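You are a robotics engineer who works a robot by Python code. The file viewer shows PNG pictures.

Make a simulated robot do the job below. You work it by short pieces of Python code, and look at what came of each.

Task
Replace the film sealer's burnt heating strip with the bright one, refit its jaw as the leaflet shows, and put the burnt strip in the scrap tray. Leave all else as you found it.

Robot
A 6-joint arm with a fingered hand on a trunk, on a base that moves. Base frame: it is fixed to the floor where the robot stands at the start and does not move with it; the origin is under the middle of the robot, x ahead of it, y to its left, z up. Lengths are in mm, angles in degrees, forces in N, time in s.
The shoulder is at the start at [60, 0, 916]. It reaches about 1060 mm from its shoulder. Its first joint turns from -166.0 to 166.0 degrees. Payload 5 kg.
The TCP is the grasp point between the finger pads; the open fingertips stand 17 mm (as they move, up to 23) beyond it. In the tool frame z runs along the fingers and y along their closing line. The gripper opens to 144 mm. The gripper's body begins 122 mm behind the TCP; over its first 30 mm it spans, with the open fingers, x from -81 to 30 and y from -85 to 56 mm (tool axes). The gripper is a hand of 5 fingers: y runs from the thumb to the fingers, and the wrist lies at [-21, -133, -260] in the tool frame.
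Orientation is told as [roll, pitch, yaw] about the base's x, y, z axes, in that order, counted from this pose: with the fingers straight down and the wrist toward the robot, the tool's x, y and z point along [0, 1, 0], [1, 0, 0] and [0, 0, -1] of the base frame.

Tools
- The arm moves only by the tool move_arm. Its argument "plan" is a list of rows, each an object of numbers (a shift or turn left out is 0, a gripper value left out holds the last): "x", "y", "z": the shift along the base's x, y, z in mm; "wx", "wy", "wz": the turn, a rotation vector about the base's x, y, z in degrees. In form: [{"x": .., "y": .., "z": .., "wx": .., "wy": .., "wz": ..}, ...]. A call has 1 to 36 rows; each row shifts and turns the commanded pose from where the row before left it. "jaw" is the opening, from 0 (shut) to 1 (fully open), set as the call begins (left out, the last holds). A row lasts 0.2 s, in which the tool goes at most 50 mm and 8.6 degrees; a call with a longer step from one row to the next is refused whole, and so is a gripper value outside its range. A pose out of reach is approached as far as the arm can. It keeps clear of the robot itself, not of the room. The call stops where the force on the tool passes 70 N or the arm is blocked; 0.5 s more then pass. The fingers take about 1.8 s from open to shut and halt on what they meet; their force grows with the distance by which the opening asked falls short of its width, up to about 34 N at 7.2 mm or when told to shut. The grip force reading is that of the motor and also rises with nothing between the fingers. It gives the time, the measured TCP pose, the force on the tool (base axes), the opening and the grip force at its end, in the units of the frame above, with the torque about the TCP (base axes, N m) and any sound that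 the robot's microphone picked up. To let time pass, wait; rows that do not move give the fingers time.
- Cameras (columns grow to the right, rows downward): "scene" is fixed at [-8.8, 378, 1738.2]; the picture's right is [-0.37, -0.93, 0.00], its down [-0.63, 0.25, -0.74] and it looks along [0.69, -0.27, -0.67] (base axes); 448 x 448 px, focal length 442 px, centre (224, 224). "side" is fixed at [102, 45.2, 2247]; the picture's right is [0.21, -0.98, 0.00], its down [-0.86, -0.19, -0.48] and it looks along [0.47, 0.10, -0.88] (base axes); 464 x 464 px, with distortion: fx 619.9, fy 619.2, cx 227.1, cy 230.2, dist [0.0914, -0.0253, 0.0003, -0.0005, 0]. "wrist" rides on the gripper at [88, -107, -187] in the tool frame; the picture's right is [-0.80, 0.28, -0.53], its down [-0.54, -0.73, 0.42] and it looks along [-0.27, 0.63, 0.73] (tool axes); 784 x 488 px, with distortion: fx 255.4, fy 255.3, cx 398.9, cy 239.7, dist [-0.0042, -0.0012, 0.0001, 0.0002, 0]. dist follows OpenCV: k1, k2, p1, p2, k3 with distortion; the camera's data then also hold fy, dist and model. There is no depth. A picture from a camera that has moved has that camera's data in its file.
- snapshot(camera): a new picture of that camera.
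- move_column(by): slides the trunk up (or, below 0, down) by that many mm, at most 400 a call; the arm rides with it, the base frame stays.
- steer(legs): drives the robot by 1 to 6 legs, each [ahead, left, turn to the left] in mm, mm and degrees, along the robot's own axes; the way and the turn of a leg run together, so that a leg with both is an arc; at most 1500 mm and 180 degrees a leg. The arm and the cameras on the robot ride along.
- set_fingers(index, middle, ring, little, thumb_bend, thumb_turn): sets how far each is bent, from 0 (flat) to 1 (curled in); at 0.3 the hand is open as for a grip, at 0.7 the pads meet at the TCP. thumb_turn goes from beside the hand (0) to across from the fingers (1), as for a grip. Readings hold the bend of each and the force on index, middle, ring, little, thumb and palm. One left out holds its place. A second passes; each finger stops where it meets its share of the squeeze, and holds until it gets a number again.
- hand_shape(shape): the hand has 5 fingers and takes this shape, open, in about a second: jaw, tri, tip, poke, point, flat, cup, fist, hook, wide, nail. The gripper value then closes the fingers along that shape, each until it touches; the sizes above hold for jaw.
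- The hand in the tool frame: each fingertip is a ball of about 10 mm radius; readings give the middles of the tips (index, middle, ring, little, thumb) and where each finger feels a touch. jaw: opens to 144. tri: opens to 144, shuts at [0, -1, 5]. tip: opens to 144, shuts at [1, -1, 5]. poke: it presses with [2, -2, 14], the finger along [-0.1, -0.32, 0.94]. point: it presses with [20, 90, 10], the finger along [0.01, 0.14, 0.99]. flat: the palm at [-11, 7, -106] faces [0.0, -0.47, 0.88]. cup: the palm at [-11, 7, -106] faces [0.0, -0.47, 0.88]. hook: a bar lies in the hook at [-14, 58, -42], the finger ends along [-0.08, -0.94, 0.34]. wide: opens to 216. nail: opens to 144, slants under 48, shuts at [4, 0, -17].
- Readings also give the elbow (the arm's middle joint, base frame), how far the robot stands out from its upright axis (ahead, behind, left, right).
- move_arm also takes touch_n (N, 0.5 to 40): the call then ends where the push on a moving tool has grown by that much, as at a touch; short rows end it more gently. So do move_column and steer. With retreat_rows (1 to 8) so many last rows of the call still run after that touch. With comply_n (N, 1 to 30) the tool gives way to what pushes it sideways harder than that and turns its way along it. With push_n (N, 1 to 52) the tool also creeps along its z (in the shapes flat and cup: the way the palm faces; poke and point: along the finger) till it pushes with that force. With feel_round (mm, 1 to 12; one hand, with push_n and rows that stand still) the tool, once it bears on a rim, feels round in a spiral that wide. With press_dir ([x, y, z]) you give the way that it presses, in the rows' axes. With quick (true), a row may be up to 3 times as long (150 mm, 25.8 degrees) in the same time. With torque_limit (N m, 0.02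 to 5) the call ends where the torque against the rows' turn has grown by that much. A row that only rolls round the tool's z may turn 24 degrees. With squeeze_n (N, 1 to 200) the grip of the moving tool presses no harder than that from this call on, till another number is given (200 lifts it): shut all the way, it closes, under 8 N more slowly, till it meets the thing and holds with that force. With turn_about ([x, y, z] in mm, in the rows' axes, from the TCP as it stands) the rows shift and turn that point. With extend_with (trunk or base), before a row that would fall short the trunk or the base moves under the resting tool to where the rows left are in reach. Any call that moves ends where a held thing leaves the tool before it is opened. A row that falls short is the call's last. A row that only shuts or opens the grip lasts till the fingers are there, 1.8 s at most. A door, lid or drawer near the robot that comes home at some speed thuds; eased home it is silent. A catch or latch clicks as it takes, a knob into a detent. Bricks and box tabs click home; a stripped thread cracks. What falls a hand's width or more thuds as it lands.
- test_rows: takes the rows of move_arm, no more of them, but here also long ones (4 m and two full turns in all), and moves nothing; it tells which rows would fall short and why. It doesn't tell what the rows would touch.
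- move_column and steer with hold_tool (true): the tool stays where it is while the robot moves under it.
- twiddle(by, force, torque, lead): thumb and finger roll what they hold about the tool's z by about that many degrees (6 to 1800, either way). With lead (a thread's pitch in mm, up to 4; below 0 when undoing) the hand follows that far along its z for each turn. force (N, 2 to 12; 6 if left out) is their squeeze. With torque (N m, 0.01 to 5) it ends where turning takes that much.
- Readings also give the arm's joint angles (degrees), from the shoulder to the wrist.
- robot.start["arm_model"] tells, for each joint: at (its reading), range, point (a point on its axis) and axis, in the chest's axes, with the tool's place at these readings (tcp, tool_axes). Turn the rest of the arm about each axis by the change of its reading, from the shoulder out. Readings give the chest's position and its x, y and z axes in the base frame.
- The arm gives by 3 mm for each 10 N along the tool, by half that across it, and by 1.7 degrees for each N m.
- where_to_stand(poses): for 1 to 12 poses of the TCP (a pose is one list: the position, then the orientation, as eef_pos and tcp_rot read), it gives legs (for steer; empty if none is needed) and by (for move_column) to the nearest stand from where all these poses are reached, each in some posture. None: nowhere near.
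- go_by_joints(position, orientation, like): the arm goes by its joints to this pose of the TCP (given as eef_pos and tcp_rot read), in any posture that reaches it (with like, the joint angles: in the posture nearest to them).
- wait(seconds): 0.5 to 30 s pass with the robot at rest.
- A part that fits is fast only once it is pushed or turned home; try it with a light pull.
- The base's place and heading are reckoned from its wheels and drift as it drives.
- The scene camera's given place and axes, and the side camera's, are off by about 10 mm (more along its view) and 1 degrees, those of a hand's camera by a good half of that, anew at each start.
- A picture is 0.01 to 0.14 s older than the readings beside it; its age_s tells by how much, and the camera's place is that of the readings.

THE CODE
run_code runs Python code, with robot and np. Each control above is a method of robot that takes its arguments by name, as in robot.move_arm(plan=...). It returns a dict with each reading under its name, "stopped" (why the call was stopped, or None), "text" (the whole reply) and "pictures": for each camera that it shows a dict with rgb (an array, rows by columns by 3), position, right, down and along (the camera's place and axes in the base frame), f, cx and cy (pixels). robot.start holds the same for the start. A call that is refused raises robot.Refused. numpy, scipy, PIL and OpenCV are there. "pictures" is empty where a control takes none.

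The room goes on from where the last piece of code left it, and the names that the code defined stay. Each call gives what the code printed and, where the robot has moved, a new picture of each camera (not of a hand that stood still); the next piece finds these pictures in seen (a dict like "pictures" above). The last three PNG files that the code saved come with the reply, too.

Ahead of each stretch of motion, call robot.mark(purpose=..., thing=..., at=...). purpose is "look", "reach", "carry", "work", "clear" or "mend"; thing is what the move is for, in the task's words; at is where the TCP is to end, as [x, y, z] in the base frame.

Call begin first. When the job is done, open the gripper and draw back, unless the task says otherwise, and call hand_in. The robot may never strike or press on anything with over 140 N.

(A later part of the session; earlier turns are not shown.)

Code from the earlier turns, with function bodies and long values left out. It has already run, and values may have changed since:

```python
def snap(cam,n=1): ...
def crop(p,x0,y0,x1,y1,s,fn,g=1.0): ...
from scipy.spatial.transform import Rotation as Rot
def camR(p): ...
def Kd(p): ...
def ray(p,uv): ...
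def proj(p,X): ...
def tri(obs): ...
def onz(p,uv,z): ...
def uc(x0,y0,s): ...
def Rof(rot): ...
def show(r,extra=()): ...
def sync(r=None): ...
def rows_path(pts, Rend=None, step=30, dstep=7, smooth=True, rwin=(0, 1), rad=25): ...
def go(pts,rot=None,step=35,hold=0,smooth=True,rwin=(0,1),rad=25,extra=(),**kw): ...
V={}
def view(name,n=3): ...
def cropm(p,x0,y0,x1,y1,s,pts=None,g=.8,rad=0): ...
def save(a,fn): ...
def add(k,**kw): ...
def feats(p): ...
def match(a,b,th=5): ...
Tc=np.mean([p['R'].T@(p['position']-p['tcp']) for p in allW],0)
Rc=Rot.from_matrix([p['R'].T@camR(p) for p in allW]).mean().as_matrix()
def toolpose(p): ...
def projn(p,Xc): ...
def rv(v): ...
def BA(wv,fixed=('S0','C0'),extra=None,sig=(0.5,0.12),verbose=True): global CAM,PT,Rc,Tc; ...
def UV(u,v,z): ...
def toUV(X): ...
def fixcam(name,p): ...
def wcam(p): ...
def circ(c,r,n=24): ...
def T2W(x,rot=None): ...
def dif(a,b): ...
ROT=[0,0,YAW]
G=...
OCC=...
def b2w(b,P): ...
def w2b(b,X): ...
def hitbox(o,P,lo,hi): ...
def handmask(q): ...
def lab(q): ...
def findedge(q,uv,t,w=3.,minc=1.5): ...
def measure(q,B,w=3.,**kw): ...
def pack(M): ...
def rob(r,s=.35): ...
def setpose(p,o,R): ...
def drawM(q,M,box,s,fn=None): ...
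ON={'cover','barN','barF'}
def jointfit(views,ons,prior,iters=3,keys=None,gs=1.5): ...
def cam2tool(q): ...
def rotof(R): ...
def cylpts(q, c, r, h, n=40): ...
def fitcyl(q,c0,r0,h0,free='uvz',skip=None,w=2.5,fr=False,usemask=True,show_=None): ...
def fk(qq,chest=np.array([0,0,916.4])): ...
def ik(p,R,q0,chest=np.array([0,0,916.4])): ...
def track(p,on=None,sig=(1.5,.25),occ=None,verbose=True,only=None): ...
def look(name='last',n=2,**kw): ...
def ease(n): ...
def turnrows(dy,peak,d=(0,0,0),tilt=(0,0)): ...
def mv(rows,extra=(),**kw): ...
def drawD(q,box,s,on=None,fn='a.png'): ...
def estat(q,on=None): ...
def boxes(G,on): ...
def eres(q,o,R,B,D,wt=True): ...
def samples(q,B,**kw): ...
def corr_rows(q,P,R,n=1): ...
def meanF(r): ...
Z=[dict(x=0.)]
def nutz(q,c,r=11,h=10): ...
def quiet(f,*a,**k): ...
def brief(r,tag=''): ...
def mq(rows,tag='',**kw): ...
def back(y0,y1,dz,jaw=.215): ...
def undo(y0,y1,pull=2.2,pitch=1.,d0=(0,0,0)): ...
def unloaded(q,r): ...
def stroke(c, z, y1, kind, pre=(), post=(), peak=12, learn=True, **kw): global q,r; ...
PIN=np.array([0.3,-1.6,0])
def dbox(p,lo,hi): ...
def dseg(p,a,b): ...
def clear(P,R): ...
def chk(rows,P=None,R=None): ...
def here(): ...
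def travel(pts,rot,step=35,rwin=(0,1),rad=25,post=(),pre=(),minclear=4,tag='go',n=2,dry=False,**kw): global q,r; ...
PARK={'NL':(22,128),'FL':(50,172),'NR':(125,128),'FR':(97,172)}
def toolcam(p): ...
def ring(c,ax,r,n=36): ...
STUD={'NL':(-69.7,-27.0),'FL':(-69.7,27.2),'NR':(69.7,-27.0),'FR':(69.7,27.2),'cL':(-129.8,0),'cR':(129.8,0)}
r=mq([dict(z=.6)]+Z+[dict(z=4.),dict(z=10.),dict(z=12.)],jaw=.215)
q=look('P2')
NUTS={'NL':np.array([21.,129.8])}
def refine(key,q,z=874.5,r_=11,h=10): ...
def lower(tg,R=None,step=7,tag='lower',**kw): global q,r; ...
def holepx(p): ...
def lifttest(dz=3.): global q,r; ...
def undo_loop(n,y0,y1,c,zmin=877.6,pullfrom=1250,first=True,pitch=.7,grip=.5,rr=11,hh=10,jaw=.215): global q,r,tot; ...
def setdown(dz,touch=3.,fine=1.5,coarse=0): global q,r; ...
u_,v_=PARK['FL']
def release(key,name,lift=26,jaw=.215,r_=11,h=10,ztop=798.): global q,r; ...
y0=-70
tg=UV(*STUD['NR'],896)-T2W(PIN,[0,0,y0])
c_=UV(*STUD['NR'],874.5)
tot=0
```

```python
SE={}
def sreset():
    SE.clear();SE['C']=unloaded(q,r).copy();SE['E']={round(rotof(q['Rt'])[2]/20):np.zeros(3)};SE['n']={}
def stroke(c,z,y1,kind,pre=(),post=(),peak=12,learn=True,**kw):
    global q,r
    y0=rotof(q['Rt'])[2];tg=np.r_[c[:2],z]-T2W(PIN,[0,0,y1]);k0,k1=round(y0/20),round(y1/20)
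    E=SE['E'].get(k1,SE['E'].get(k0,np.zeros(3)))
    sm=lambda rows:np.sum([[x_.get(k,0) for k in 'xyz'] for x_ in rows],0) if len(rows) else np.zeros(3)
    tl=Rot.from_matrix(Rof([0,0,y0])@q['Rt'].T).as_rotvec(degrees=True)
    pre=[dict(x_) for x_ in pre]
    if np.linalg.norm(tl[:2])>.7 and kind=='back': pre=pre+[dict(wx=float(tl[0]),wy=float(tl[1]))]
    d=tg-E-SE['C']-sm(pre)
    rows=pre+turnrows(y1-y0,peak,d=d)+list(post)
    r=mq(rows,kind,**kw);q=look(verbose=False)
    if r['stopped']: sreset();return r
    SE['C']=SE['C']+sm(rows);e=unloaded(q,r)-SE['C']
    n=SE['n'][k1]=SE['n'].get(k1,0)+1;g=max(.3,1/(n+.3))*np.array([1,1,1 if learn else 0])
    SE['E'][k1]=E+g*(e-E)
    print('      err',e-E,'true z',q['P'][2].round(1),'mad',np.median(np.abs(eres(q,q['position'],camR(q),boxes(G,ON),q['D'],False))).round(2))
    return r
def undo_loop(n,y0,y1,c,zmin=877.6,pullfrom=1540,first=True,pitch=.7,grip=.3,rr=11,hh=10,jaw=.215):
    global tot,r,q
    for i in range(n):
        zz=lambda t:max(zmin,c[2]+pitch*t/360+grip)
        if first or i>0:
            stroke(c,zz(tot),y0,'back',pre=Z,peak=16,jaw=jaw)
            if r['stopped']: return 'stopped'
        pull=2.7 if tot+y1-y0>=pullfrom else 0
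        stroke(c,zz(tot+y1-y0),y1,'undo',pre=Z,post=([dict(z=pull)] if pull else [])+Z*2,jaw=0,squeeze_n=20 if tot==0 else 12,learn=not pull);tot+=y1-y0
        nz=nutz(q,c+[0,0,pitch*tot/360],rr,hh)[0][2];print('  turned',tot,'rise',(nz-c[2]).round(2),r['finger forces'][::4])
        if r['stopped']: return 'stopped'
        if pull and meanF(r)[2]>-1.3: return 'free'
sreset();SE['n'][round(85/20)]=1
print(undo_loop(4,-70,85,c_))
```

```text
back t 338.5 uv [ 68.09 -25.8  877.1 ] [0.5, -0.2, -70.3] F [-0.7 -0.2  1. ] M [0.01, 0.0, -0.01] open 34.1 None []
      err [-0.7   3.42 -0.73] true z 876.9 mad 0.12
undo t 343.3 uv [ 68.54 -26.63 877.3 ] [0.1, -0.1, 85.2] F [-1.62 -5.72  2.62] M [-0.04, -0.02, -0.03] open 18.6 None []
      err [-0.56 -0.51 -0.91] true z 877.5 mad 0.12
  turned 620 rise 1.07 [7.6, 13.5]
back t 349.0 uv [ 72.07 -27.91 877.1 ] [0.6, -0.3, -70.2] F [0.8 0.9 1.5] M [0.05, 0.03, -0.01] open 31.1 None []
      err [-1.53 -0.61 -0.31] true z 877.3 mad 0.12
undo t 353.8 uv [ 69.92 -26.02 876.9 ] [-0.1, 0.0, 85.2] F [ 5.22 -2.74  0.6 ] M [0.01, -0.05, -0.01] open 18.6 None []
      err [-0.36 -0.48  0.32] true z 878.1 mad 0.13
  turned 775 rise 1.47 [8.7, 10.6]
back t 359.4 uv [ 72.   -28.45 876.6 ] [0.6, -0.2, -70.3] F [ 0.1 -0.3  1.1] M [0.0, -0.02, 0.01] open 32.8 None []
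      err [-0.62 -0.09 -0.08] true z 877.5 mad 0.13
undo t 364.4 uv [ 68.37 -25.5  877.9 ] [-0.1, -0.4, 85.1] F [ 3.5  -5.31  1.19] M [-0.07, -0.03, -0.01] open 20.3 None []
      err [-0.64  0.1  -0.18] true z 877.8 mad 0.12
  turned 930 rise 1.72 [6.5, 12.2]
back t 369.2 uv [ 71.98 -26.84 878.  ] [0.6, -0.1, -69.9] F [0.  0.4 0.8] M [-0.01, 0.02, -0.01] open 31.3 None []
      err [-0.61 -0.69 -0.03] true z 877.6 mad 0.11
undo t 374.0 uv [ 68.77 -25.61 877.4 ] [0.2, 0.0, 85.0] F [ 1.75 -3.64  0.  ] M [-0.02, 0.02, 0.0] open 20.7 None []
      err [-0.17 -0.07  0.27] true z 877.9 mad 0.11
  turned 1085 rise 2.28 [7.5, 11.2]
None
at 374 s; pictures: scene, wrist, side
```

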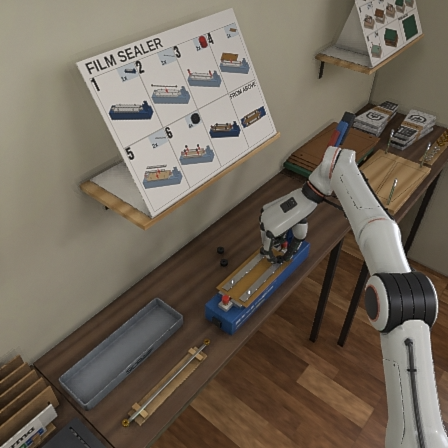

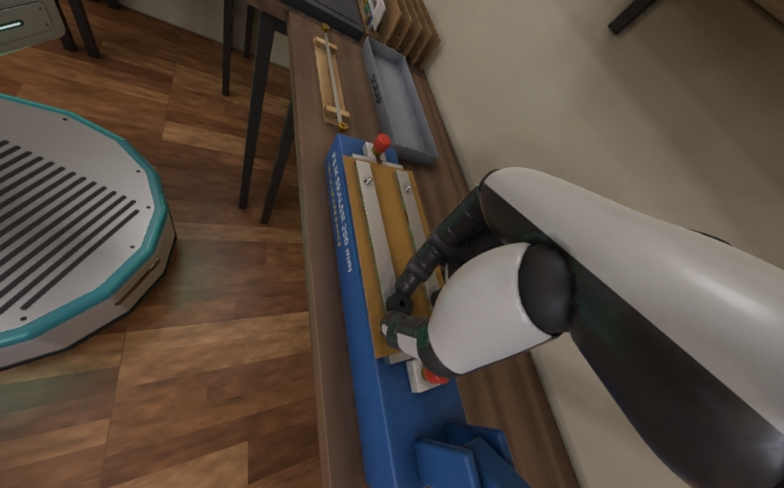

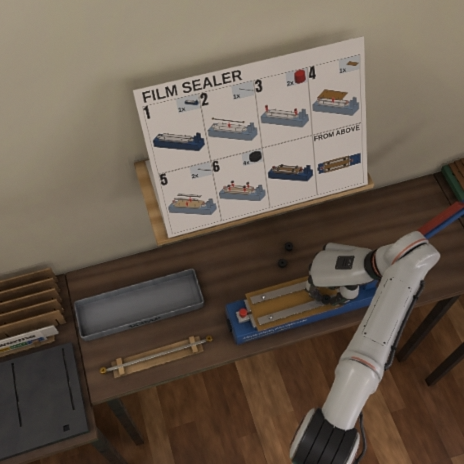

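```python
res=undo_loop(5,-70,85,c_,pullfrom=1540);print(res)
if res=='free': lifttest()
save(cropm(q,310,240,460,350,8,g=.6),'a.png')
```

```text
back t 379.4 uv [ 71.96 -26.25 878.2 ] [0.6, -0.1, -70.4] F [-0.4 -0.4  0.3] M [-0.02, -0.03, 0.01] open 30.7 None []
      err [ 0.37 -0.74 -0.19] true z 877.4 mad 0.13
undo t 384.4 uv [ 68.44 -24.16 878.4 ] [0.1, -0.3, 84.8] F [ 2.43 -2.31  0.4 ] M [-0.02, -0.01, -0.01] open 17.9 None []
      err [-0.49  0.15  0.22] true z 877.9 mad 0.11
  turned 1240 rise 2.53 [9.9, 11.8]
back t 389.4 uv [ 72.13 -26.57 877.2 ] [0.2, -0.1, -70.0] F [ 0.5 -0.7  0.5] M [0.0, 0.04, 0.02] open 31.8 None []
      err [ 0.31 -0.13 -0.07] true z 877.5 mad 0.12
undo t 394.2 uv [ 68.21 -24.15 878.  ] [0.3, -0.1, 84.9] F [-1.39 -3.75  0.86] M [-0.01, 0.04, -0.01] open 18.9 None []
      err [ 1.07  0.23 -0.19] true z 877.7 mad 0.12
  turned 1395 rise 2.76 [8.5, 12.2]
back t 398.6 uv [ 70.9  -25.08 878.  ] [0.4, -0.1, -70.0] F [0.6 0.2 0.2] M [-0.02, -0.02, -0.02] open 32.0 None []
      err [ 0.76 -0.17  0.68] true z 878.3 mad 0.12
undo t 403.2 uv [ 68.74 -26.28 879.3 ] [0.2, -0.1, 84.8] F [-0.53 -2.37  0.21] M [-0.06, -0.01, 0.02] open 18.4 None []
      err [-0.34 -0.26  0.23] true z 880.8 mad 0.12
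  turned 1550 rise 6.07 [8.6, 11.6]
free
lift t 404.2 uv [ 69.49 -24.53 882.  ] [0.2, 0.0, 84.9] F [-0.16 -2.94 -1.21] M [-0.02, 0.01, 0.0] open 18.4 None []
hole px [402.72 302.09] [402.61 302.17] moved [-0.11  0.08] dz 1.7717014089128043 [[-1.8, 9.8, 4.8], None, None, None, [-0.4, -13.6, 4.3]]
at 404 s; pictures: scene, wrist, side, a.png
```

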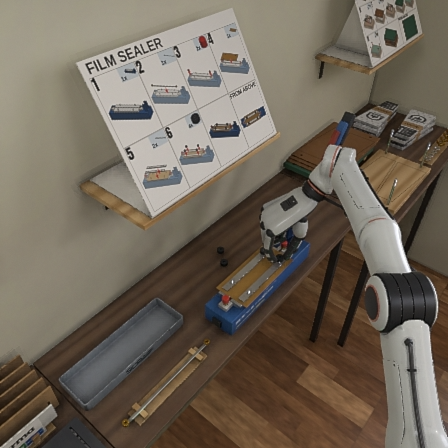

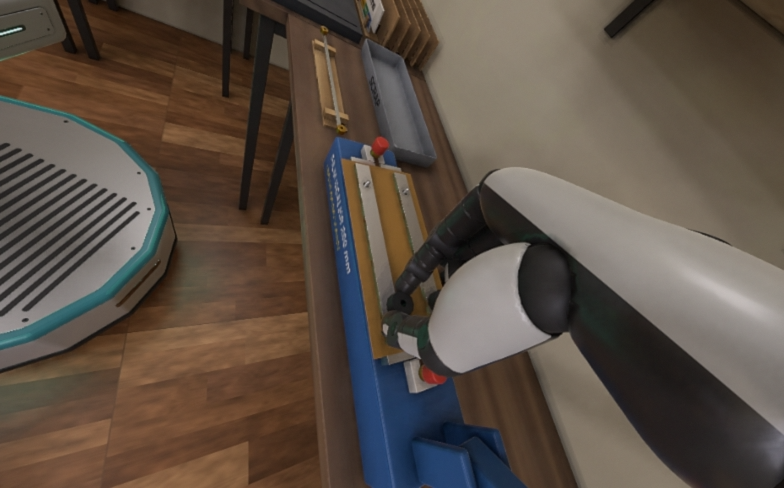

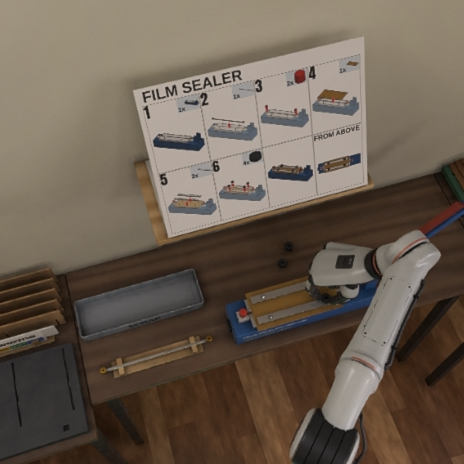

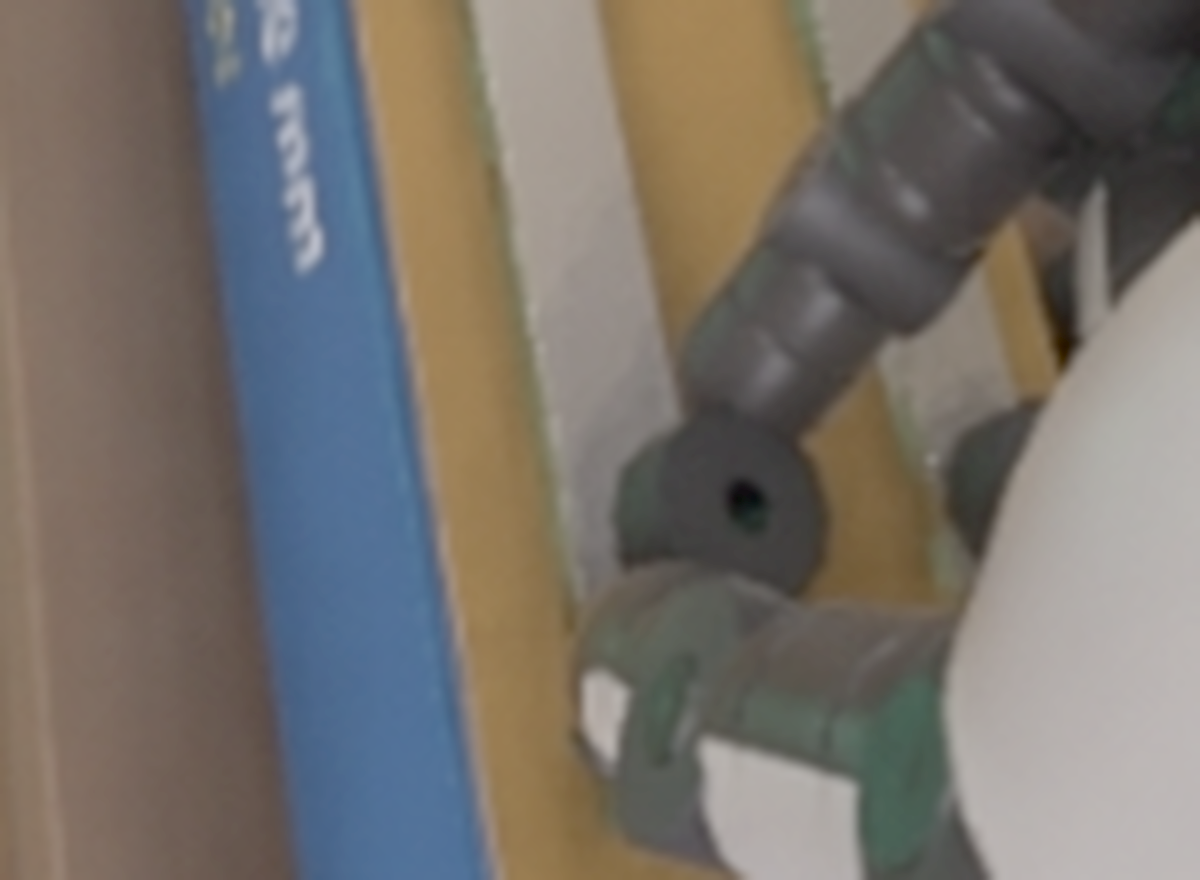

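```python
PARK.update(NR=(100,170),FR=(133,128))
OCC.pop('nut1-1');OCC['studNR']=([66,-30,855],[73,-24,868])
u_,v_=PARK['NR'];tg=UV(u_,v_,812)-T2W(PIN)
robot.mark(purpose='carry',thing='near-right black nut',at=(tg-[0,0,15]).tolist())
P=q['P']
travel([P+[0,0,24],UV(80,35,906),UV(95,108,893),UV(u_,v_-4,832),tg],ROT,step=24,rwin=(.1,.42),pre=[dict(z=2.),dict(z=3.),dict(z=4.)],rad=18)
setdown(13,coarse=q['P'][2]-803)
save(cropm(q,310,240,460,350,8,g=.5),'a.png')
```

```text
rows 32 clear {'shelf': 7, 'leaf': 30, 'wall': 33}
go t 412.4 uv [ 97.86 171.85 813.7 ] [0.1, 0.1, 29.2] F [-0.1  0.  -0.6] M [-0.04, 0.02, 0.0] open 20.1 None []
  track uv [ 97.56 173.27 813.17] rot [ 0.22  0.18 29.35] vs read [ 1.09  0.95 -0.53] n 65 mad 0.05 out 0.0
      err [0.12 3.2  1.17]
down t 414.9 uv [ 98.18 172.82 796.7 ] [0.1, 0.1, 29.2] F [0.  0.6 1.4] M [0.0, -0.01, 0.0] open 20.6 stopped in row 10: the force on the tool changed by as much as was asked; the commanded pose now lies on the row's line, as far along as the tool got ["stopped in row 10: the force on the tool changed by as much as was asked; the commanded pose now lies on the row's line, as far along as the tool got"]
      true [ 97.88 172.79 796.83] [10.5, 10.0] [[0.3, 11.1, 6.0], None, None, None, [0.9, -12.2, 3.7]]
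at 415 s; pictures: scene, wrist, side, a.png
```

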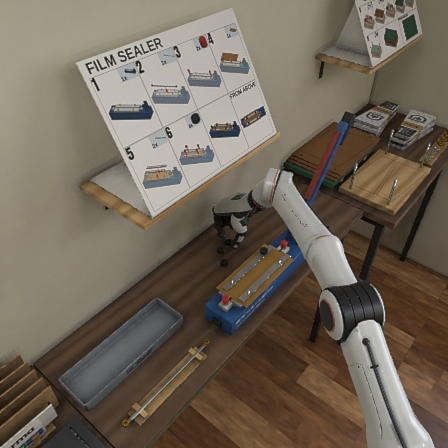

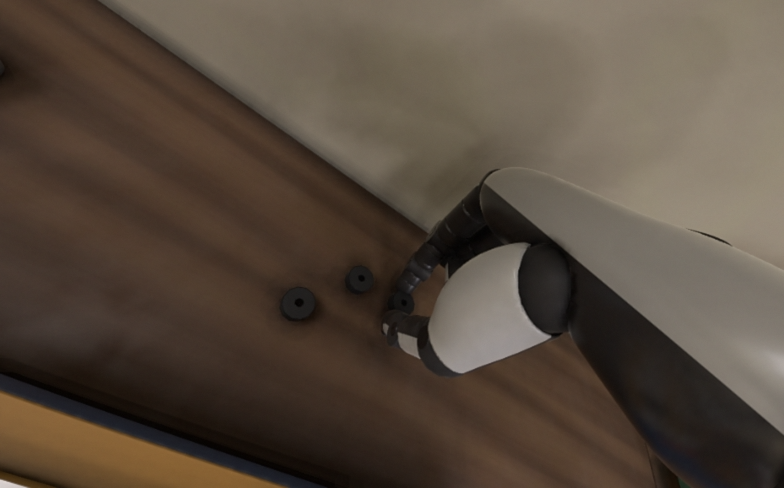

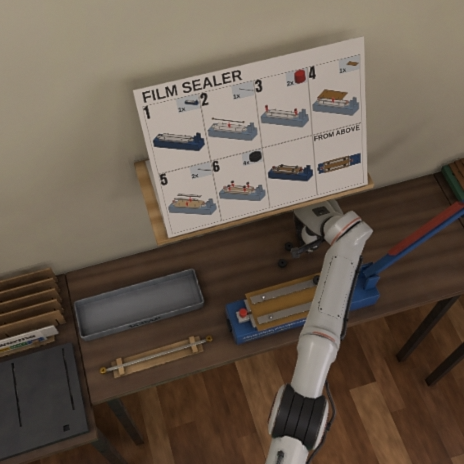

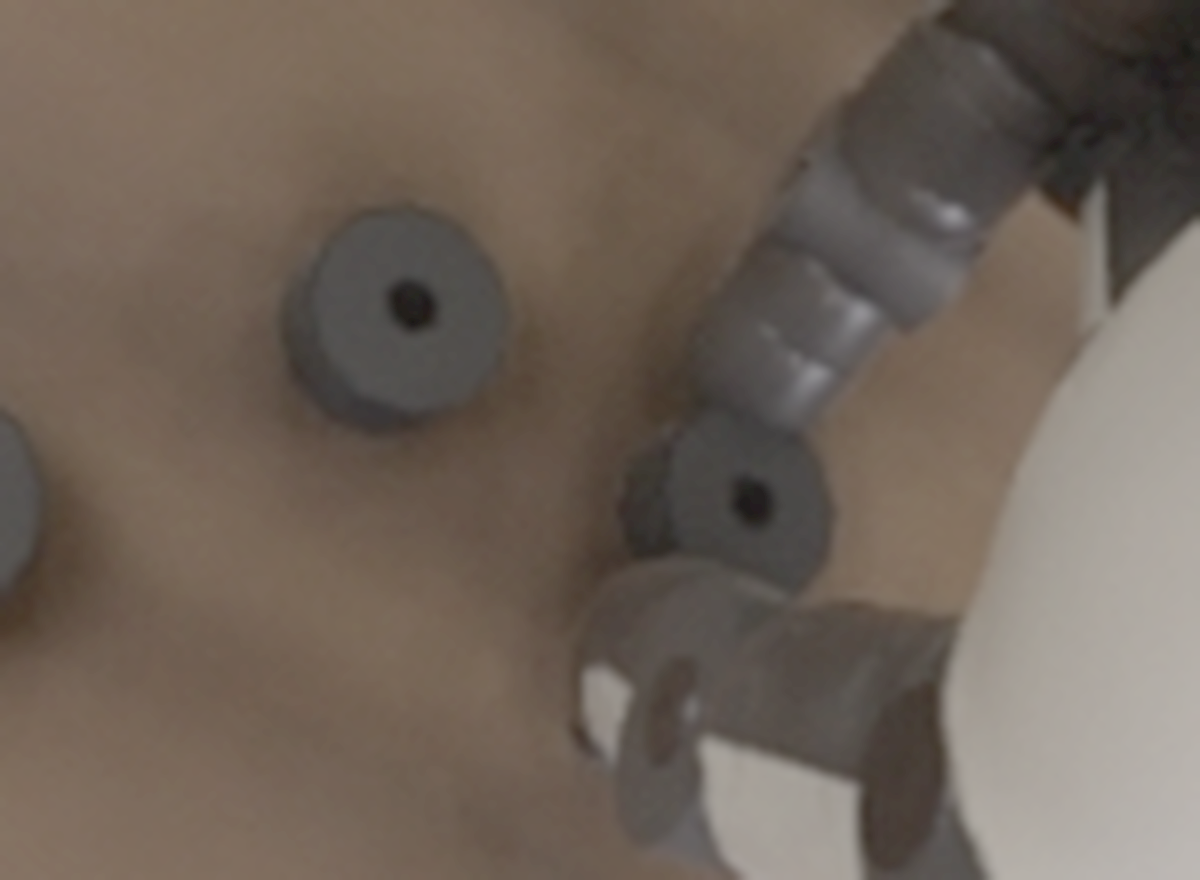

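```python
release('NR','near-right black nut')
y0=-53;c_=UV(*STUD['FR'],874.5);tg=UV(*STUD['FR'],896)-T2W(PIN,[0,0,y0])
robot.mark(purpose='reach',thing='far-right black nut',at=(tg-[0,0,19]).tolist())
travel([UV(95,150,838),UV(85,108,893),UV(72,40,903),tg],[0,0,y0],step=22,rwin=(.42,1))
refine('FR',q)
CAM['T2']=q;V['T2']=V['last']
for k in ('NL','FL','NR'):
    x_=fitcyl(q,UV(*NUTS[k],798),11,10,'uv');print(k,toUV(x_[0][:3]),x_[1:])
```

```text
release t 417.2 uv [ 96.86 172.3  822.8 ] [0.0, 0.1, 29.2] F [-0.2  0.1 -0.3] M [0.03, -0.01, -0.02] open 31.3 None []
  track uv [ 96.38 172.95 822.59] rot [ 0.14  0.16 29.33] vs read [ 0.33  0.73 -0.21] n 70 mad 0.03 out 0.0
NR parked [ 95.18 169.07 798.  ] [11.    9.16] (34, np.float64(0.06825987221418543))
rows 26 clear {'shelf': 12, 'leaf': 28, 'wall': 33, 'jaw': 37}
go t 422.9 uv [ 72.16  27.51 895.8 ] [0.1, -0.3, -53.3] F [0.4 0.5 0.9] M [-0.03, 0.02, -0.05] open 31.3 None []
  track uv [ 72.72  27.12 896.  ] rot [ -0.12  -0.16 -53.2 ] vs read [-0.06 -0.68  0.2 ] n 137 mad 0.14 out 0.04
      err [ 0.45 -1.   -0.  ]
   FR [ 70.24  27.95 874.5 ] (20, np.float64(0.19408647877087679))
NL [ 21.39 129.31 798.  ] (40, np.float64(0.22483724339181518))
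FL [ 54.54 170.36 798.  ] (40, np.float64(0.12858848204089954))
NR [ 96.74 169.56 798.  ] (40, np.float64(0.1234805448929236))
at 423 s; pictures: scene, wrist, side, a.png
```

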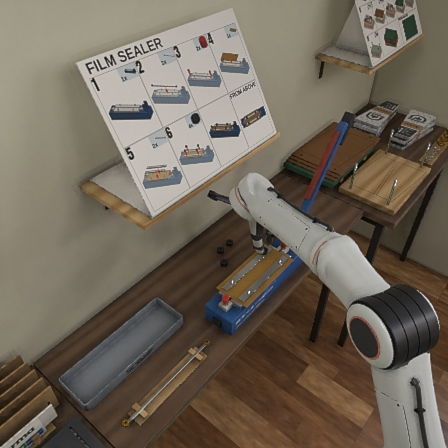

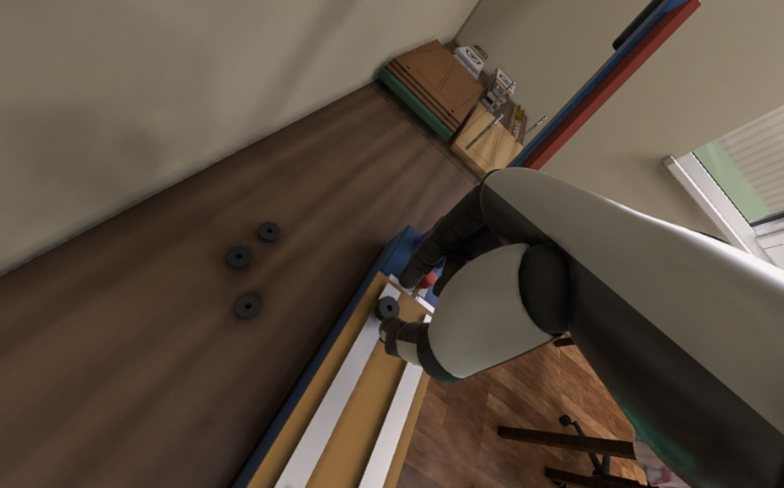

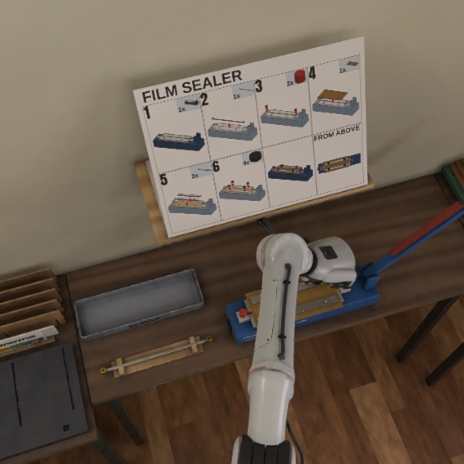

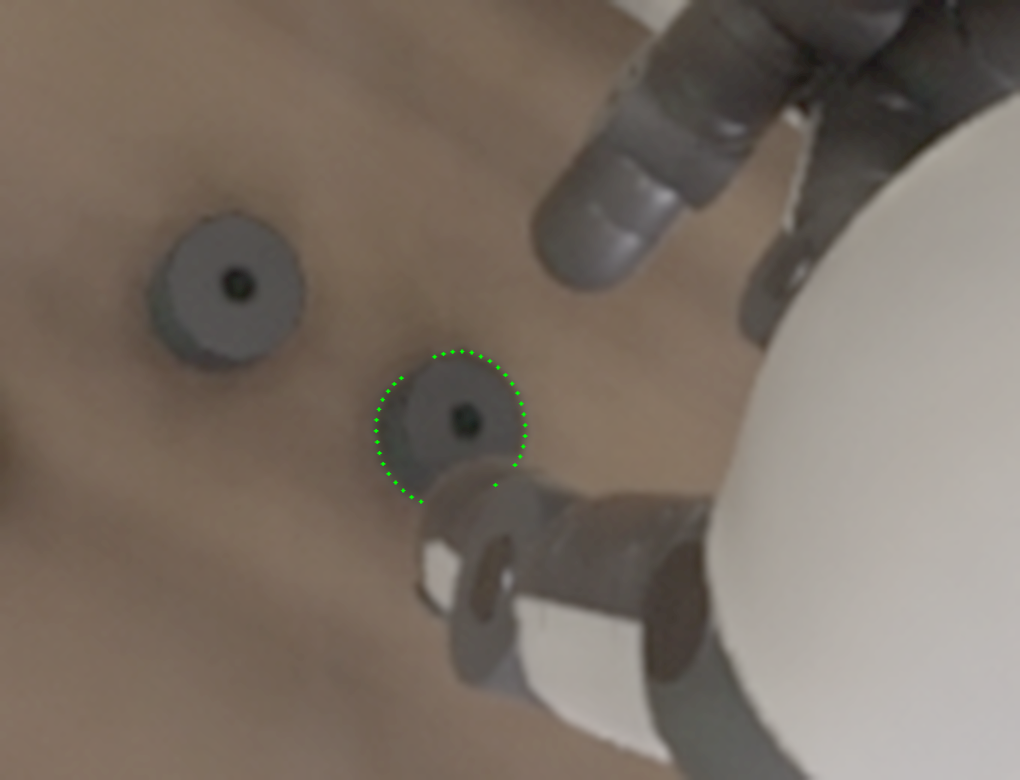

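```python
STUD['FR']=(70.1,27.6);c_=UV(*STUD['FR'],874.5)
lower(np.r_[c_[:2],877.8]-T2W(PIN,[0,0,y0]),Rof([0,0,y0]),touch_n=5)
robot.mark(purpose='work',thing='far-right black nut',at=(c_+[0,0,5]).tolist())
tot=0;sreset();SE['n'][round(y0/20)]=1
if not r['stopped']: print(undo_loop(6,-53,77,c_,first=False))
```

```text
lower t 424.1 uv [ 71.59  26.91 878.5 ] [0.0, -0.3, -53.2] F [1.  0.8 1.1] M [0.01, 0.02, -0.02] open 31.3 None []
      err [ 0.43 -0.43 -0.37]
undo t 428.3 uv [ 69.43  29.6  880.6 ] [-0.4, -0.2, 77.0] F [-1.97 -2.13  3.94] M [-0.06, 0.03, -0.05] open 17.5 None []
      err [-0.04  0.42  1.73] true z 880.5 mad 0.13
  turned 130 rise -0.36 [14.6, 17.8]
back t 433.1 uv [ 71.1   26.84 879.  ] [0.2, 0.1, -53.1] F [ 0.2 -0.5  0.3] M [0.05, -0.02, -0.03] open 31.7 None []
      err [-0.11  0.69  0.82] true z 878.4 mad 0.15
undo t 437.6 uv [ 70.77  30.35 880.1 ] [0.0, -0.1, 76.9] F [ 1.83 -1.36  3.19] M [-0.04, 0.01, 0.01] open 16.3 None []
      err [ 0.   -0.17  1.09] true z 879.6 mad 0.13
  turned 260 rise 0.07 [10.8, 11.8]
back t 441.9 uv [ 70.36  28.4  879.4 ] [0.3, -0.1, -52.9] F [ 0.4 -0.4  0.6] M [-0.01, 0.02, 0.02] open 31.8 None []
      err [-0.06  0.51  0.75] true z 878.4 mad 0.16
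undo t 446.4 uv [ 69.31  28.76 879.2 ] [-0.1, -0.1, 77.0] F [ 2.55 -3.01  2.23] M [-0.07, -0.03, -0.02] open 15.9 None []
      err [-0.83  1.06  0.07] true z 878.3 mad 0.12
  turned 390 rise 0.29 [11.3, 12.2]
back t 451.1 uv [ 71.24  27.91 879.1 ] [0.6, -0.3, -53.4] F [ 0.1  0.  -0.6] M [-0.01, 0.0, -0.02] open 30.7 None []
      err [-0.26  0.49  0.37] true z 878.0 mad 0.13
undo t 455.1 uv [ 68.42  29.02 879.5 ] [-0.3, -0.4, 76.9] F [ 1.79 -1.06  3.19] M [0.05, -0.05, -0.03] open 12.6 None []
      err [-0.83  0.33  0.01] true z 878.6 mad 0.12
  turned 520 rise 0.55 [11.9, 12.8]
back t 459.9 uv [ 70.24  27.78 878.1 ] [0.3, -0.2, -52.7] F [1.2 0.4 0.6] M [0.0, 0.02, -0.01] open 32.3 None []
      err [-0.37  0.94  0.3 ] true z 877.9 mad 0.16
undo t 464.3 uv [ 70.4   28.26 878.4 ] [0.0, 0.0, 76.5] F [-0.54 -0.67  3.49] M [0.01, 0.01, 0.0] open 16.6 None []
      err [ 0.17 -0.03 -0.78] true z 877.9 mad 0.12
  turned 650 rise 0.8 [10.5, 11.3]
back t 468.3 uv [ 72.69  26.41 878.8 ] [0.3, -0.2, -53.0] F [-1.1  0.5  0.6] M [0.01, 0.03, -0.01] open 29.6 None []
      err [ 0.19 -0.35 -0.23] true z 877.4 mad 0.13
undo t 472.4 uv [ 69.12  28.63 878.1 ] [-0.1, 0.1, 77.1] F [ 1.6  -1.26  3.23] M [0.01, -0.01, -0.02] open 15.5 None []
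      err [-0.47  0.07 -0.96] true z 877.6 mad 0.12
  turned 780 rise 1.09 [11.5, 11.6]
None
at 472 s; pictures: scene, wrist, side
```

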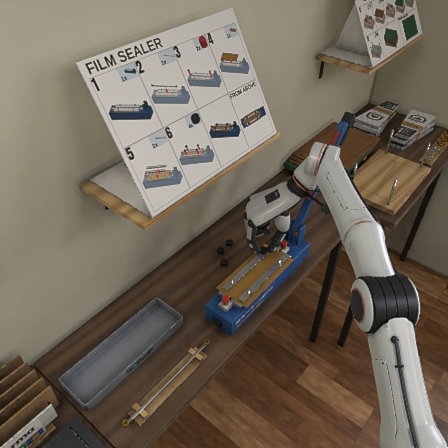

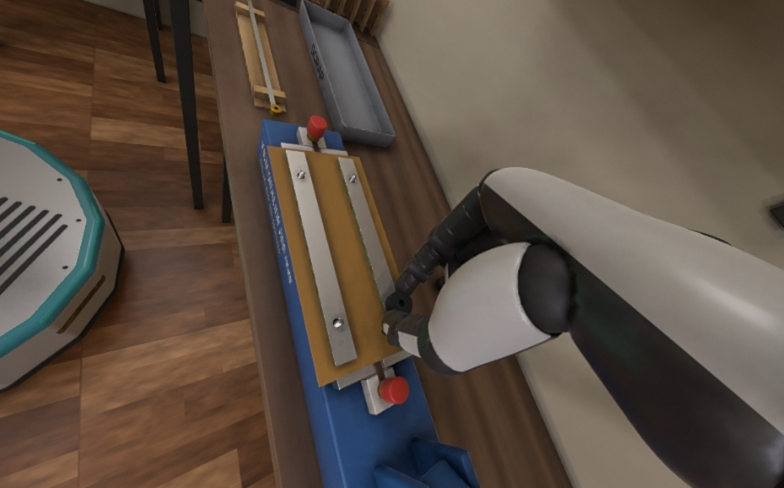

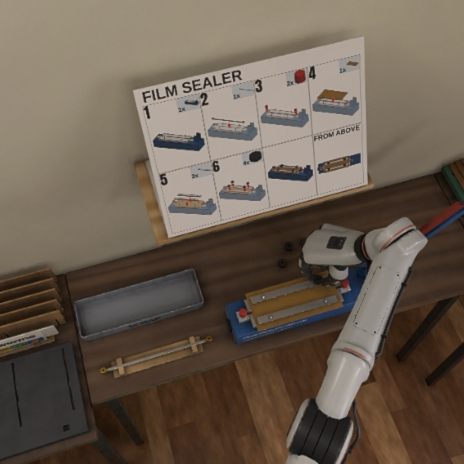

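```python
res=undo_loop(7,-53,77,c_,pullfrom=1550);print(res)
if res=='free': lifttest()
save(cropm(q,310,240,460,350,8,g=.6),'a.png')
```

```text
back t 476.4 uv [ 71.77  27.84 879.  ] [0.3, -0.2, -53.4] F [-0.6  0.5  0. ] M [-0.02, 0.02, -0.02] open 29.7 None []
      err [0.23 0.37 0.2 ] true z 877.8 mad 0.16
undo t 480.6 uv [ 68.98  29.4  879.2 ] [-0.2, 0.0, 77.4] F [ 2.23 -2.68  1.38] M [0.02, -0.03, -0.03] open 17.4 None []
      err [-0.02  0.43 -0.05] true z 878.0 mad 0.13
  turned 910 rise 1.39 [10.4, 11.1]
back t 484.6 uv [ 70.78  27.71 877.6 ] [0.1, -0.3, -53.1] F [-0.9  0.   0.2] M [0.01, 0.02, 0.06] open 31.7 None []
      err [-0.84  0.49 -0.28] true z 877.3 mad 0.13
undo t 488.6 uv [ 67.91  29.54 877.9 ] [0.1, -0.1, 77.0] F [ 1.57 -3.02 -0.16] M [-0.01, -0.04, -0.05] open 17.6 None []
      err [-0.57  0.75  0.25] true z 877.8 mad 0.13
  turned 1040 rise 1.54 [9.5, 10.8]
back t 492.5 uv [ 70.37  27.59 879.1 ] [0.4, -0.1, -53.2] F [-1.   0.1 -0.5] M [-0.01, -0.02, -0.03] open 31.9 None []
      err [-0.35  1.04  0.55] true z 878.1 mad 0.15
undo t 496.5 uv [ 69.47  28.44 877.7 ] [-0.3, -0.4, 76.8] F [ 0.68 -3.36  1.14] M [0.02, -0.02, -0.01] open 16.8 None []
      err [-0.39  0.48  0.26] true z 878.2 mad 0.14
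  turned 1170 rise 1.9 [9.2, 11.9]
back t 501.3 uv [ 70.83  27.79 877.7 ] [0.2, -0.2, -53.2] F [-0.1 -0.3 -0.3] M [-0.04, 0.01, 0.0] open 30.1 None []
      err [-0.08  0.61 -0.49] true z 877.1 mad 0.15
undo t 505.6 uv [ 69.05  28.1  877.6 ] [-0.3, -0.4, 77.0] F [ 1.29 -3.6   0.91] M [-0.03, 0.0, -0.05] open 16.2 None []
      err [-0.55  0.87 -0.27] true z 877.6 mad 0.12
  turned 1300 rise 2.18 [8.8, 12.1]
back t 510.4 uv [ 69.85  27.88 877.5 ] [0.4, -0.3, -53.4] F [-0.6  0.3  0.2] M [0.0, -0.03, 0.0] open 30.2 None []
      err [-0.74  1.46 -0.27] true z 877.3 mad 0.14
undo t 514.8 uv [ 69.99  29.98 877.9 ] [0.1, -0.2, 77.4] F [ 0.49 -4.22  0.06] M [-0.03, -0.02, 0.01] open 16.8 None []
      err [-0.13  0.68  0.18] true z 877.8 mad 0.13
  turned 1430 rise 2.57 [8.9, 12.6]
back t 519.6 uv [ 70.26  27.19 880.1 ] [0.3, -0.2, -53.5] F [0.  0.3 0.5] M [-0.03, -0.04, -0.04] open 32.3 None []
      err [-0.49  0.52  0.46] true z 878.1 mad 0.15
undo t 524.2 uv [ 70.04  29.04 880.5 ] [-0.1, 0.3, 76.9] F [-0.8  -3.11 -0.1 ] M [-0.06, -0.01, -0.02] open 16.4 None []
      err [ 0.01  0.16 -0.2 ] true z 880.3 mad 0.12
  turned 1560 rise 5.61 [9.8, 13.2]
free
lift t 525.2 uv [ 67.9   28.29 884.3 ] [0.2, 0.1, 77.0] F [ 0.04 -0.12  0.11] M [0.02, 0.03, 0.01] open 16.7 None []
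hole px [402.48 300.56] [402.5  300.25] moved [ 0.03 -0.3 ] dz 3.353122008984542 [[1.0, 11.3, 5.9], None, None, None, [0.0, -9.9, 3.9]]
at 525 s; pictures: scene, wrist, side, a.png
```

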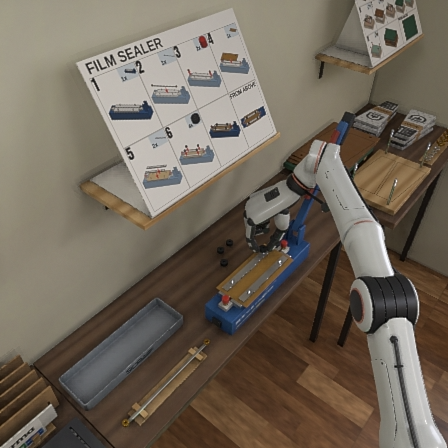

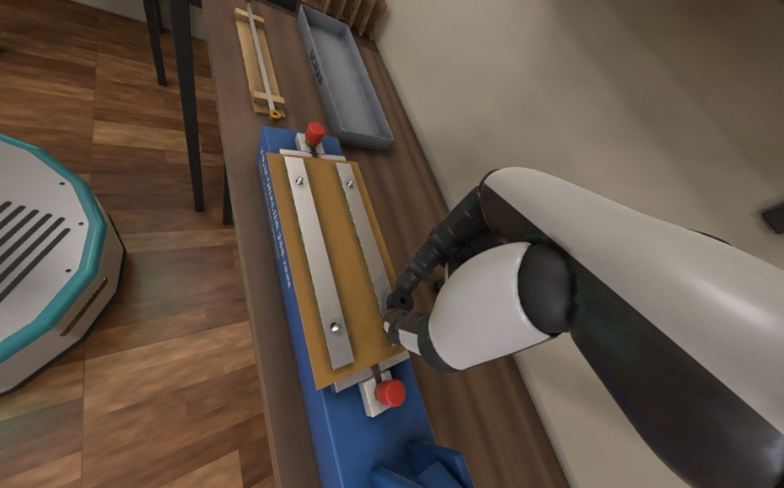

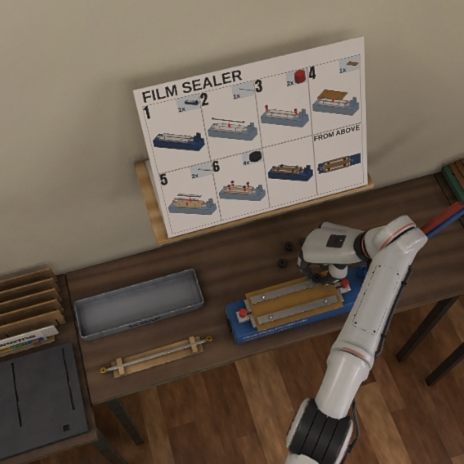

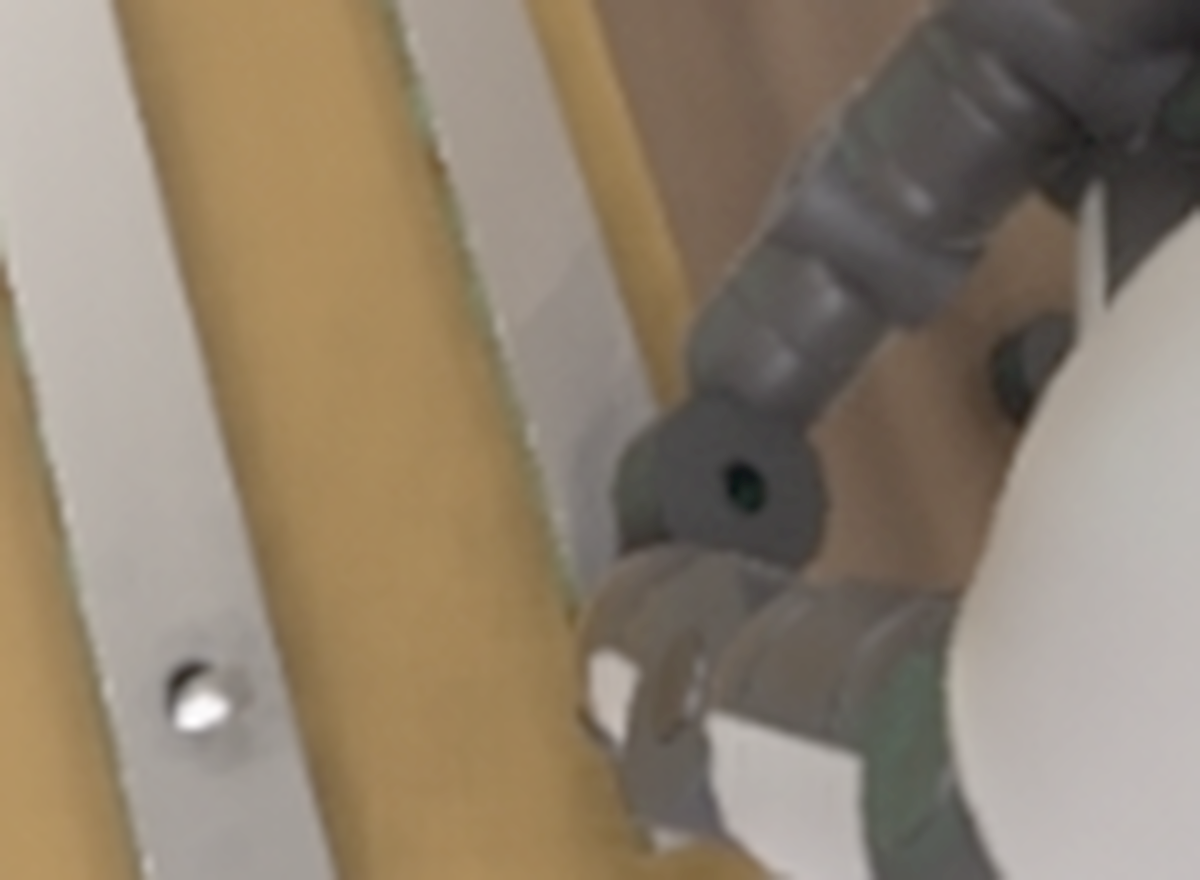

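```python
CAM['T3']=q;V['T3']=V['last']
OCC.pop('nut11');OCC['studFR']=([66,24,855],[73,31,868])
u_,v_=PARK['FR']=(130,129);tg=UV(u_,v_,812)-T2W(PIN)
robot.mark(purpose='carry',thing='far-right black nut',at=(tg-[0,0,15]).tolist())
P=q['P']
travel([P+[0,0,20],UV(100,85,902),UV(u_-2,v_-6,880),tg],ROT,step=24,rwin=(.05,.5),pre=[dict(z=2.),dict(z=3.)],rad=18)
setdown(13,coarse=q['P'][2]-803)
save(cropm(q,310,240,460,350,8,g=.5),'b.png')
if r['stopped'] and abs(q['P'][2]-797)<2: release('FR','far-right black nut')
```

```text
rows 20 clear {'shelf': 19, 'leaf': 36, 'sealer': 23, 'jaw': 15, 'post': 38}
go t 530.1 uv [131.2  131.29 811.7 ] [0.0, 0.1, 29.4] F [-0.3 -0.2  0. ] M [-0.02, -0.03, 0.02] open 16.7 None []
  track uv [130.29 132.16 810.99] rot [ 0.09  0.08 29.55] vs read [ 0.31  1.22 -0.71] n 66 mad 0.07 out 0.06
      err [ 1.35  0.77 -1.01]
down t 532.5 uv [129.56 130.83 798.1 ] [0.1, 0.0, 29.4] F [-0.3 -0.7  0.6] M [-0.01, 0.01, 0.0] open 16.4 stopped in row 10: the force on the tool changed by as much as was asked; the commanded pose now lies on the row's line, as far along as the tool got ["stopped in row 10: the force on the tool changed by as much as was asked; the commanded pose now lies on the row's line, as far along as the tool got"]
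      true [130.03 131.61 797.72] [12.1, 11.6] [[1.2, 10.4, 5.7], None, None, None, [0.4, -10.5, 3.7]]
release t 534.8 uv [129.39 130.93 822.8 ] [0.0, 0.0, 29.4] F [-0.2 -0.1 -0.3] M [0.0, -0.02, -0.02] open 30.7 None []
  track uv [129.59 131.81 822.85] rot [ 0.01  0.1  29.49] vs read [0.87 0.25 0.05] n 68 mad 0.05 out 0.06
FR parked [127.73 129.45 798.  ] [11.    9.22] (36, np.float64(0.07948802371179771))
at 535 s; pictures: scene, wrist, side, b.png, a.png
```

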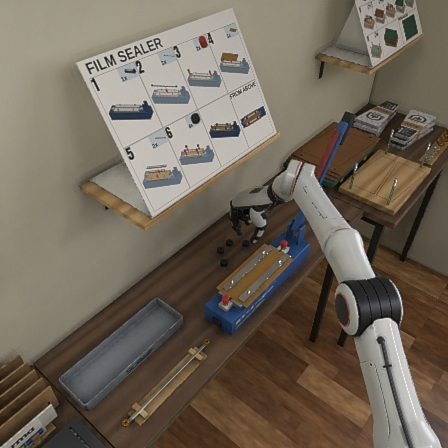

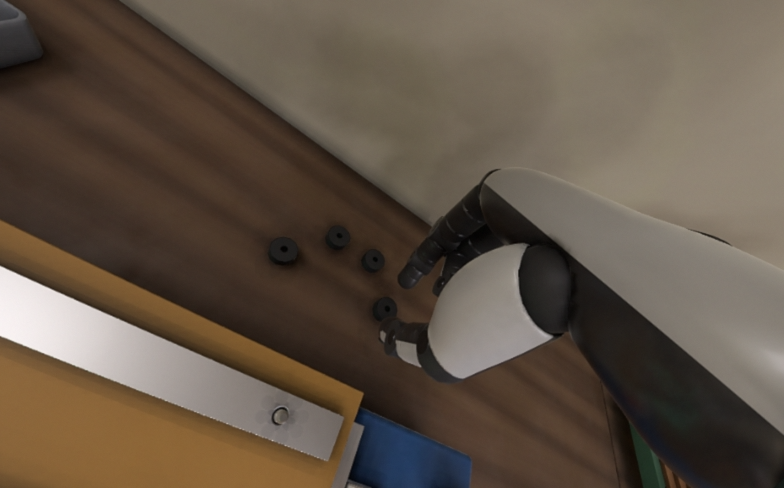

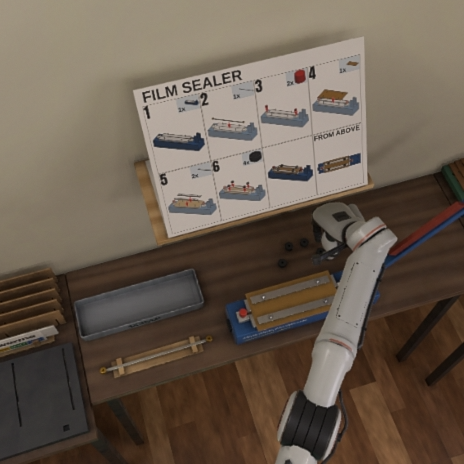

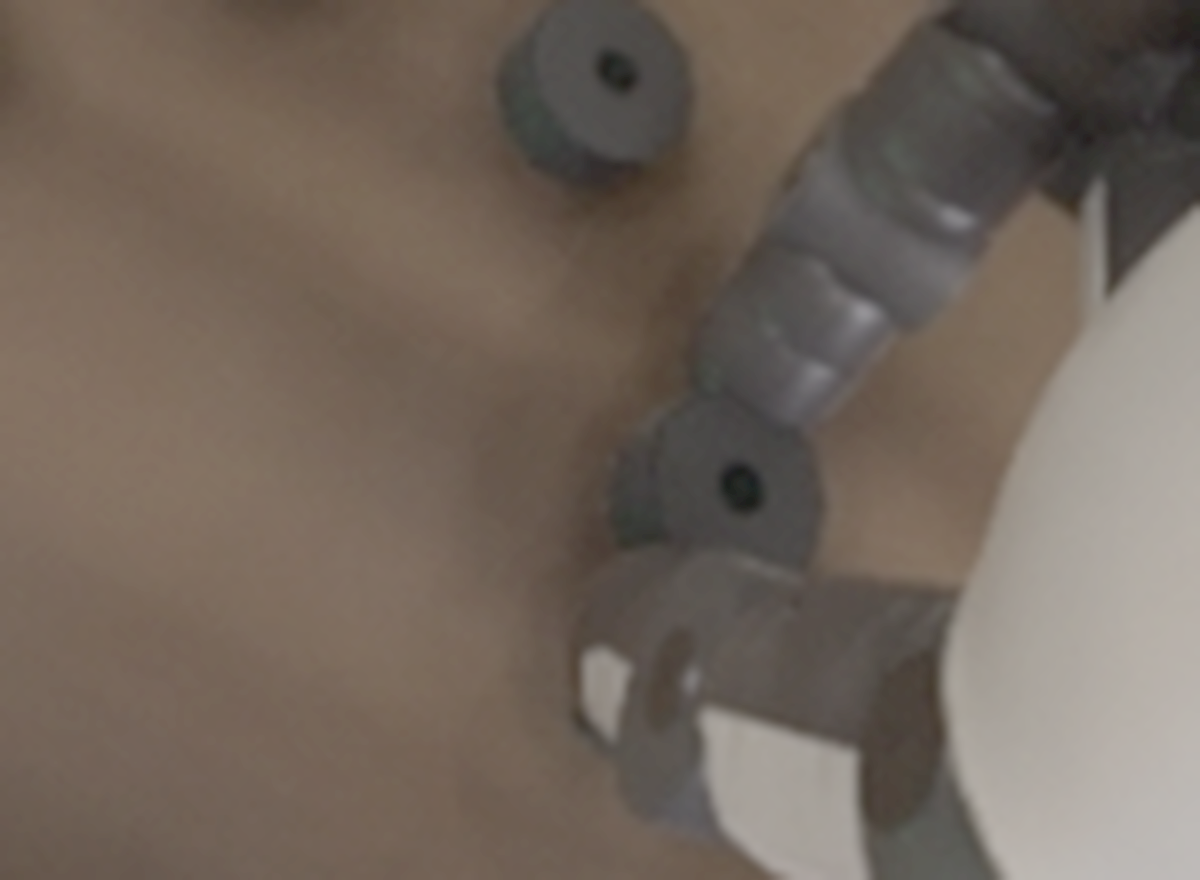

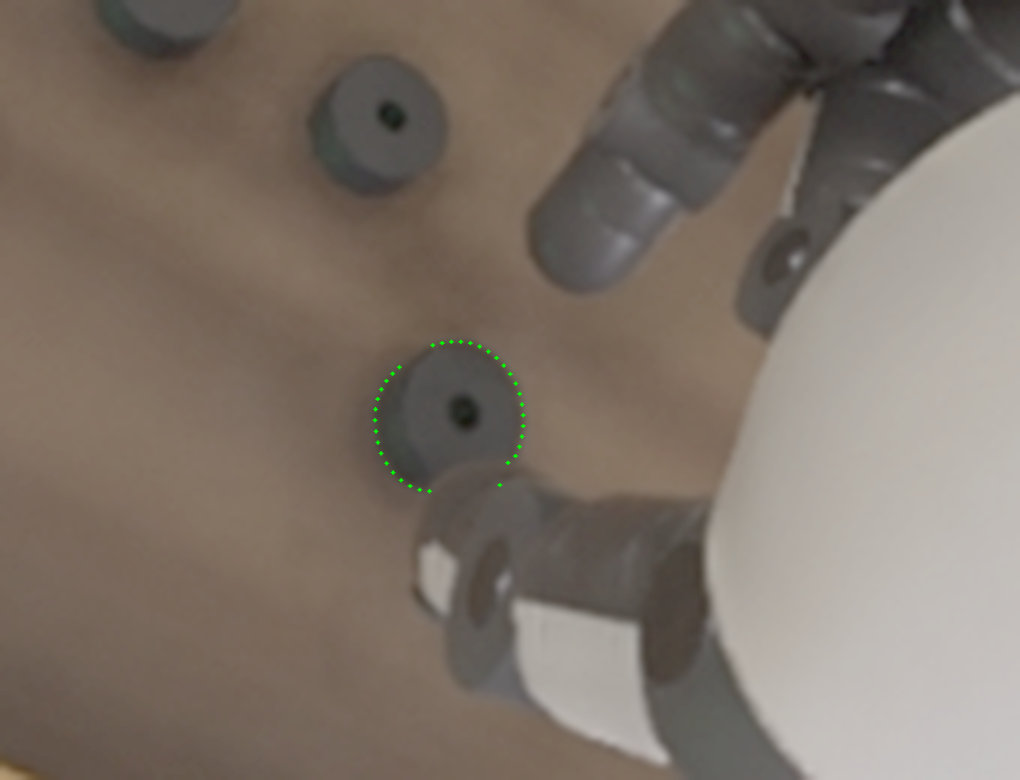

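```python
CAM['T4']=q
save(cropm(q,240,370,380,488,9,g=.7),'a.png')
tg=UV(0,27.6,905)
robot.mark(purpose='reach',thing='far clamp bar',at=UV(0,27.6,855).tolist())
travel([UV(122,122,890),UV(40,50,908),tg],ROT,step=28)
r=show(robot.hand_shape(shape='nail'),['fingertips'])
r=mv([dict(z=-4.),dict(z=-7.),dict(z=-6.),dict(z=-3.)]+Z*3,jaw=28/144,extra=['fingertips']);q=look('N1',4)
tp=projn(q,(q['tips'][[0,4]]-Tc)@Rc)
save(cropm(q,330,230,490,370,8,tp,g=.6),'b.png')
```

```text
rows 12 clear {'shelf': 16, 'leaf': 34, 'sealer': 30, 'jaw': 18}
go t 537.6 uv [  0.9   25.92 907.4 ] [0.0, -0.2, 29.2] F [ 0.5 -0.3 -0.3] M [-0.04, -0.01, 0.03] open 30.7 None []
  track uv [  1.21  26.43 905.92] rot [ 0.07 -0.27 29.32] vs read [ 0.6  -0.03 -1.48] n 275 mad 0.14 out 0.06
      err [-0.43 -1.63  0.92]
t 538.5 pos [722.1, 12.1, 907.1] rot [0.1, 0.0, 29.2] F [0.0, -0.3, 0.3] M [-0.01, 0.02, 0.03] open 136.8 ff 0.0 [0.0, 0.0, 0.0, 0.0, 0.0, 0.0] stop None
   fingertips [[0.5, 79.4, 4.0], [-11.8, -4.9, -67.6], [-35.6, -9.8, -78.2], [-52.3, -11.6, -88.5], [-0.5, -82.5, 3.3]]
t 540.5 pos [722.8, 13.7, 885.9] rot [0.1, 0.0, 29.2] F [-0.1, 0.1, -0.9] M [0.02, 0.0, 0.01] open 34.3 ff 5.5 [0.0, 0.0, 0.1, 0.0, 0.1, 0.1] stop None
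   > mean force: [0.01, -0.13, -0.3]
   > joints allow a turn about the tool's z of: [140.0, -70.0]
   fingertips [[2.7, 24.8, -15.7], [-11.8, -4.9, -67.6], [-35.6, -9.8, -78.2], [-52.3, -11.6, -88.5], [3.0, -28.6, -18.7]]
  track uv [  0.79  27.01 886.06] rot [ 0.16 -0.14 29.39] vs read [-0.   -0.87  0.16] n 258 mad 0.14 out 0.08
at 541 s; pictures: scene, wrist, side, a.png, b.png
```

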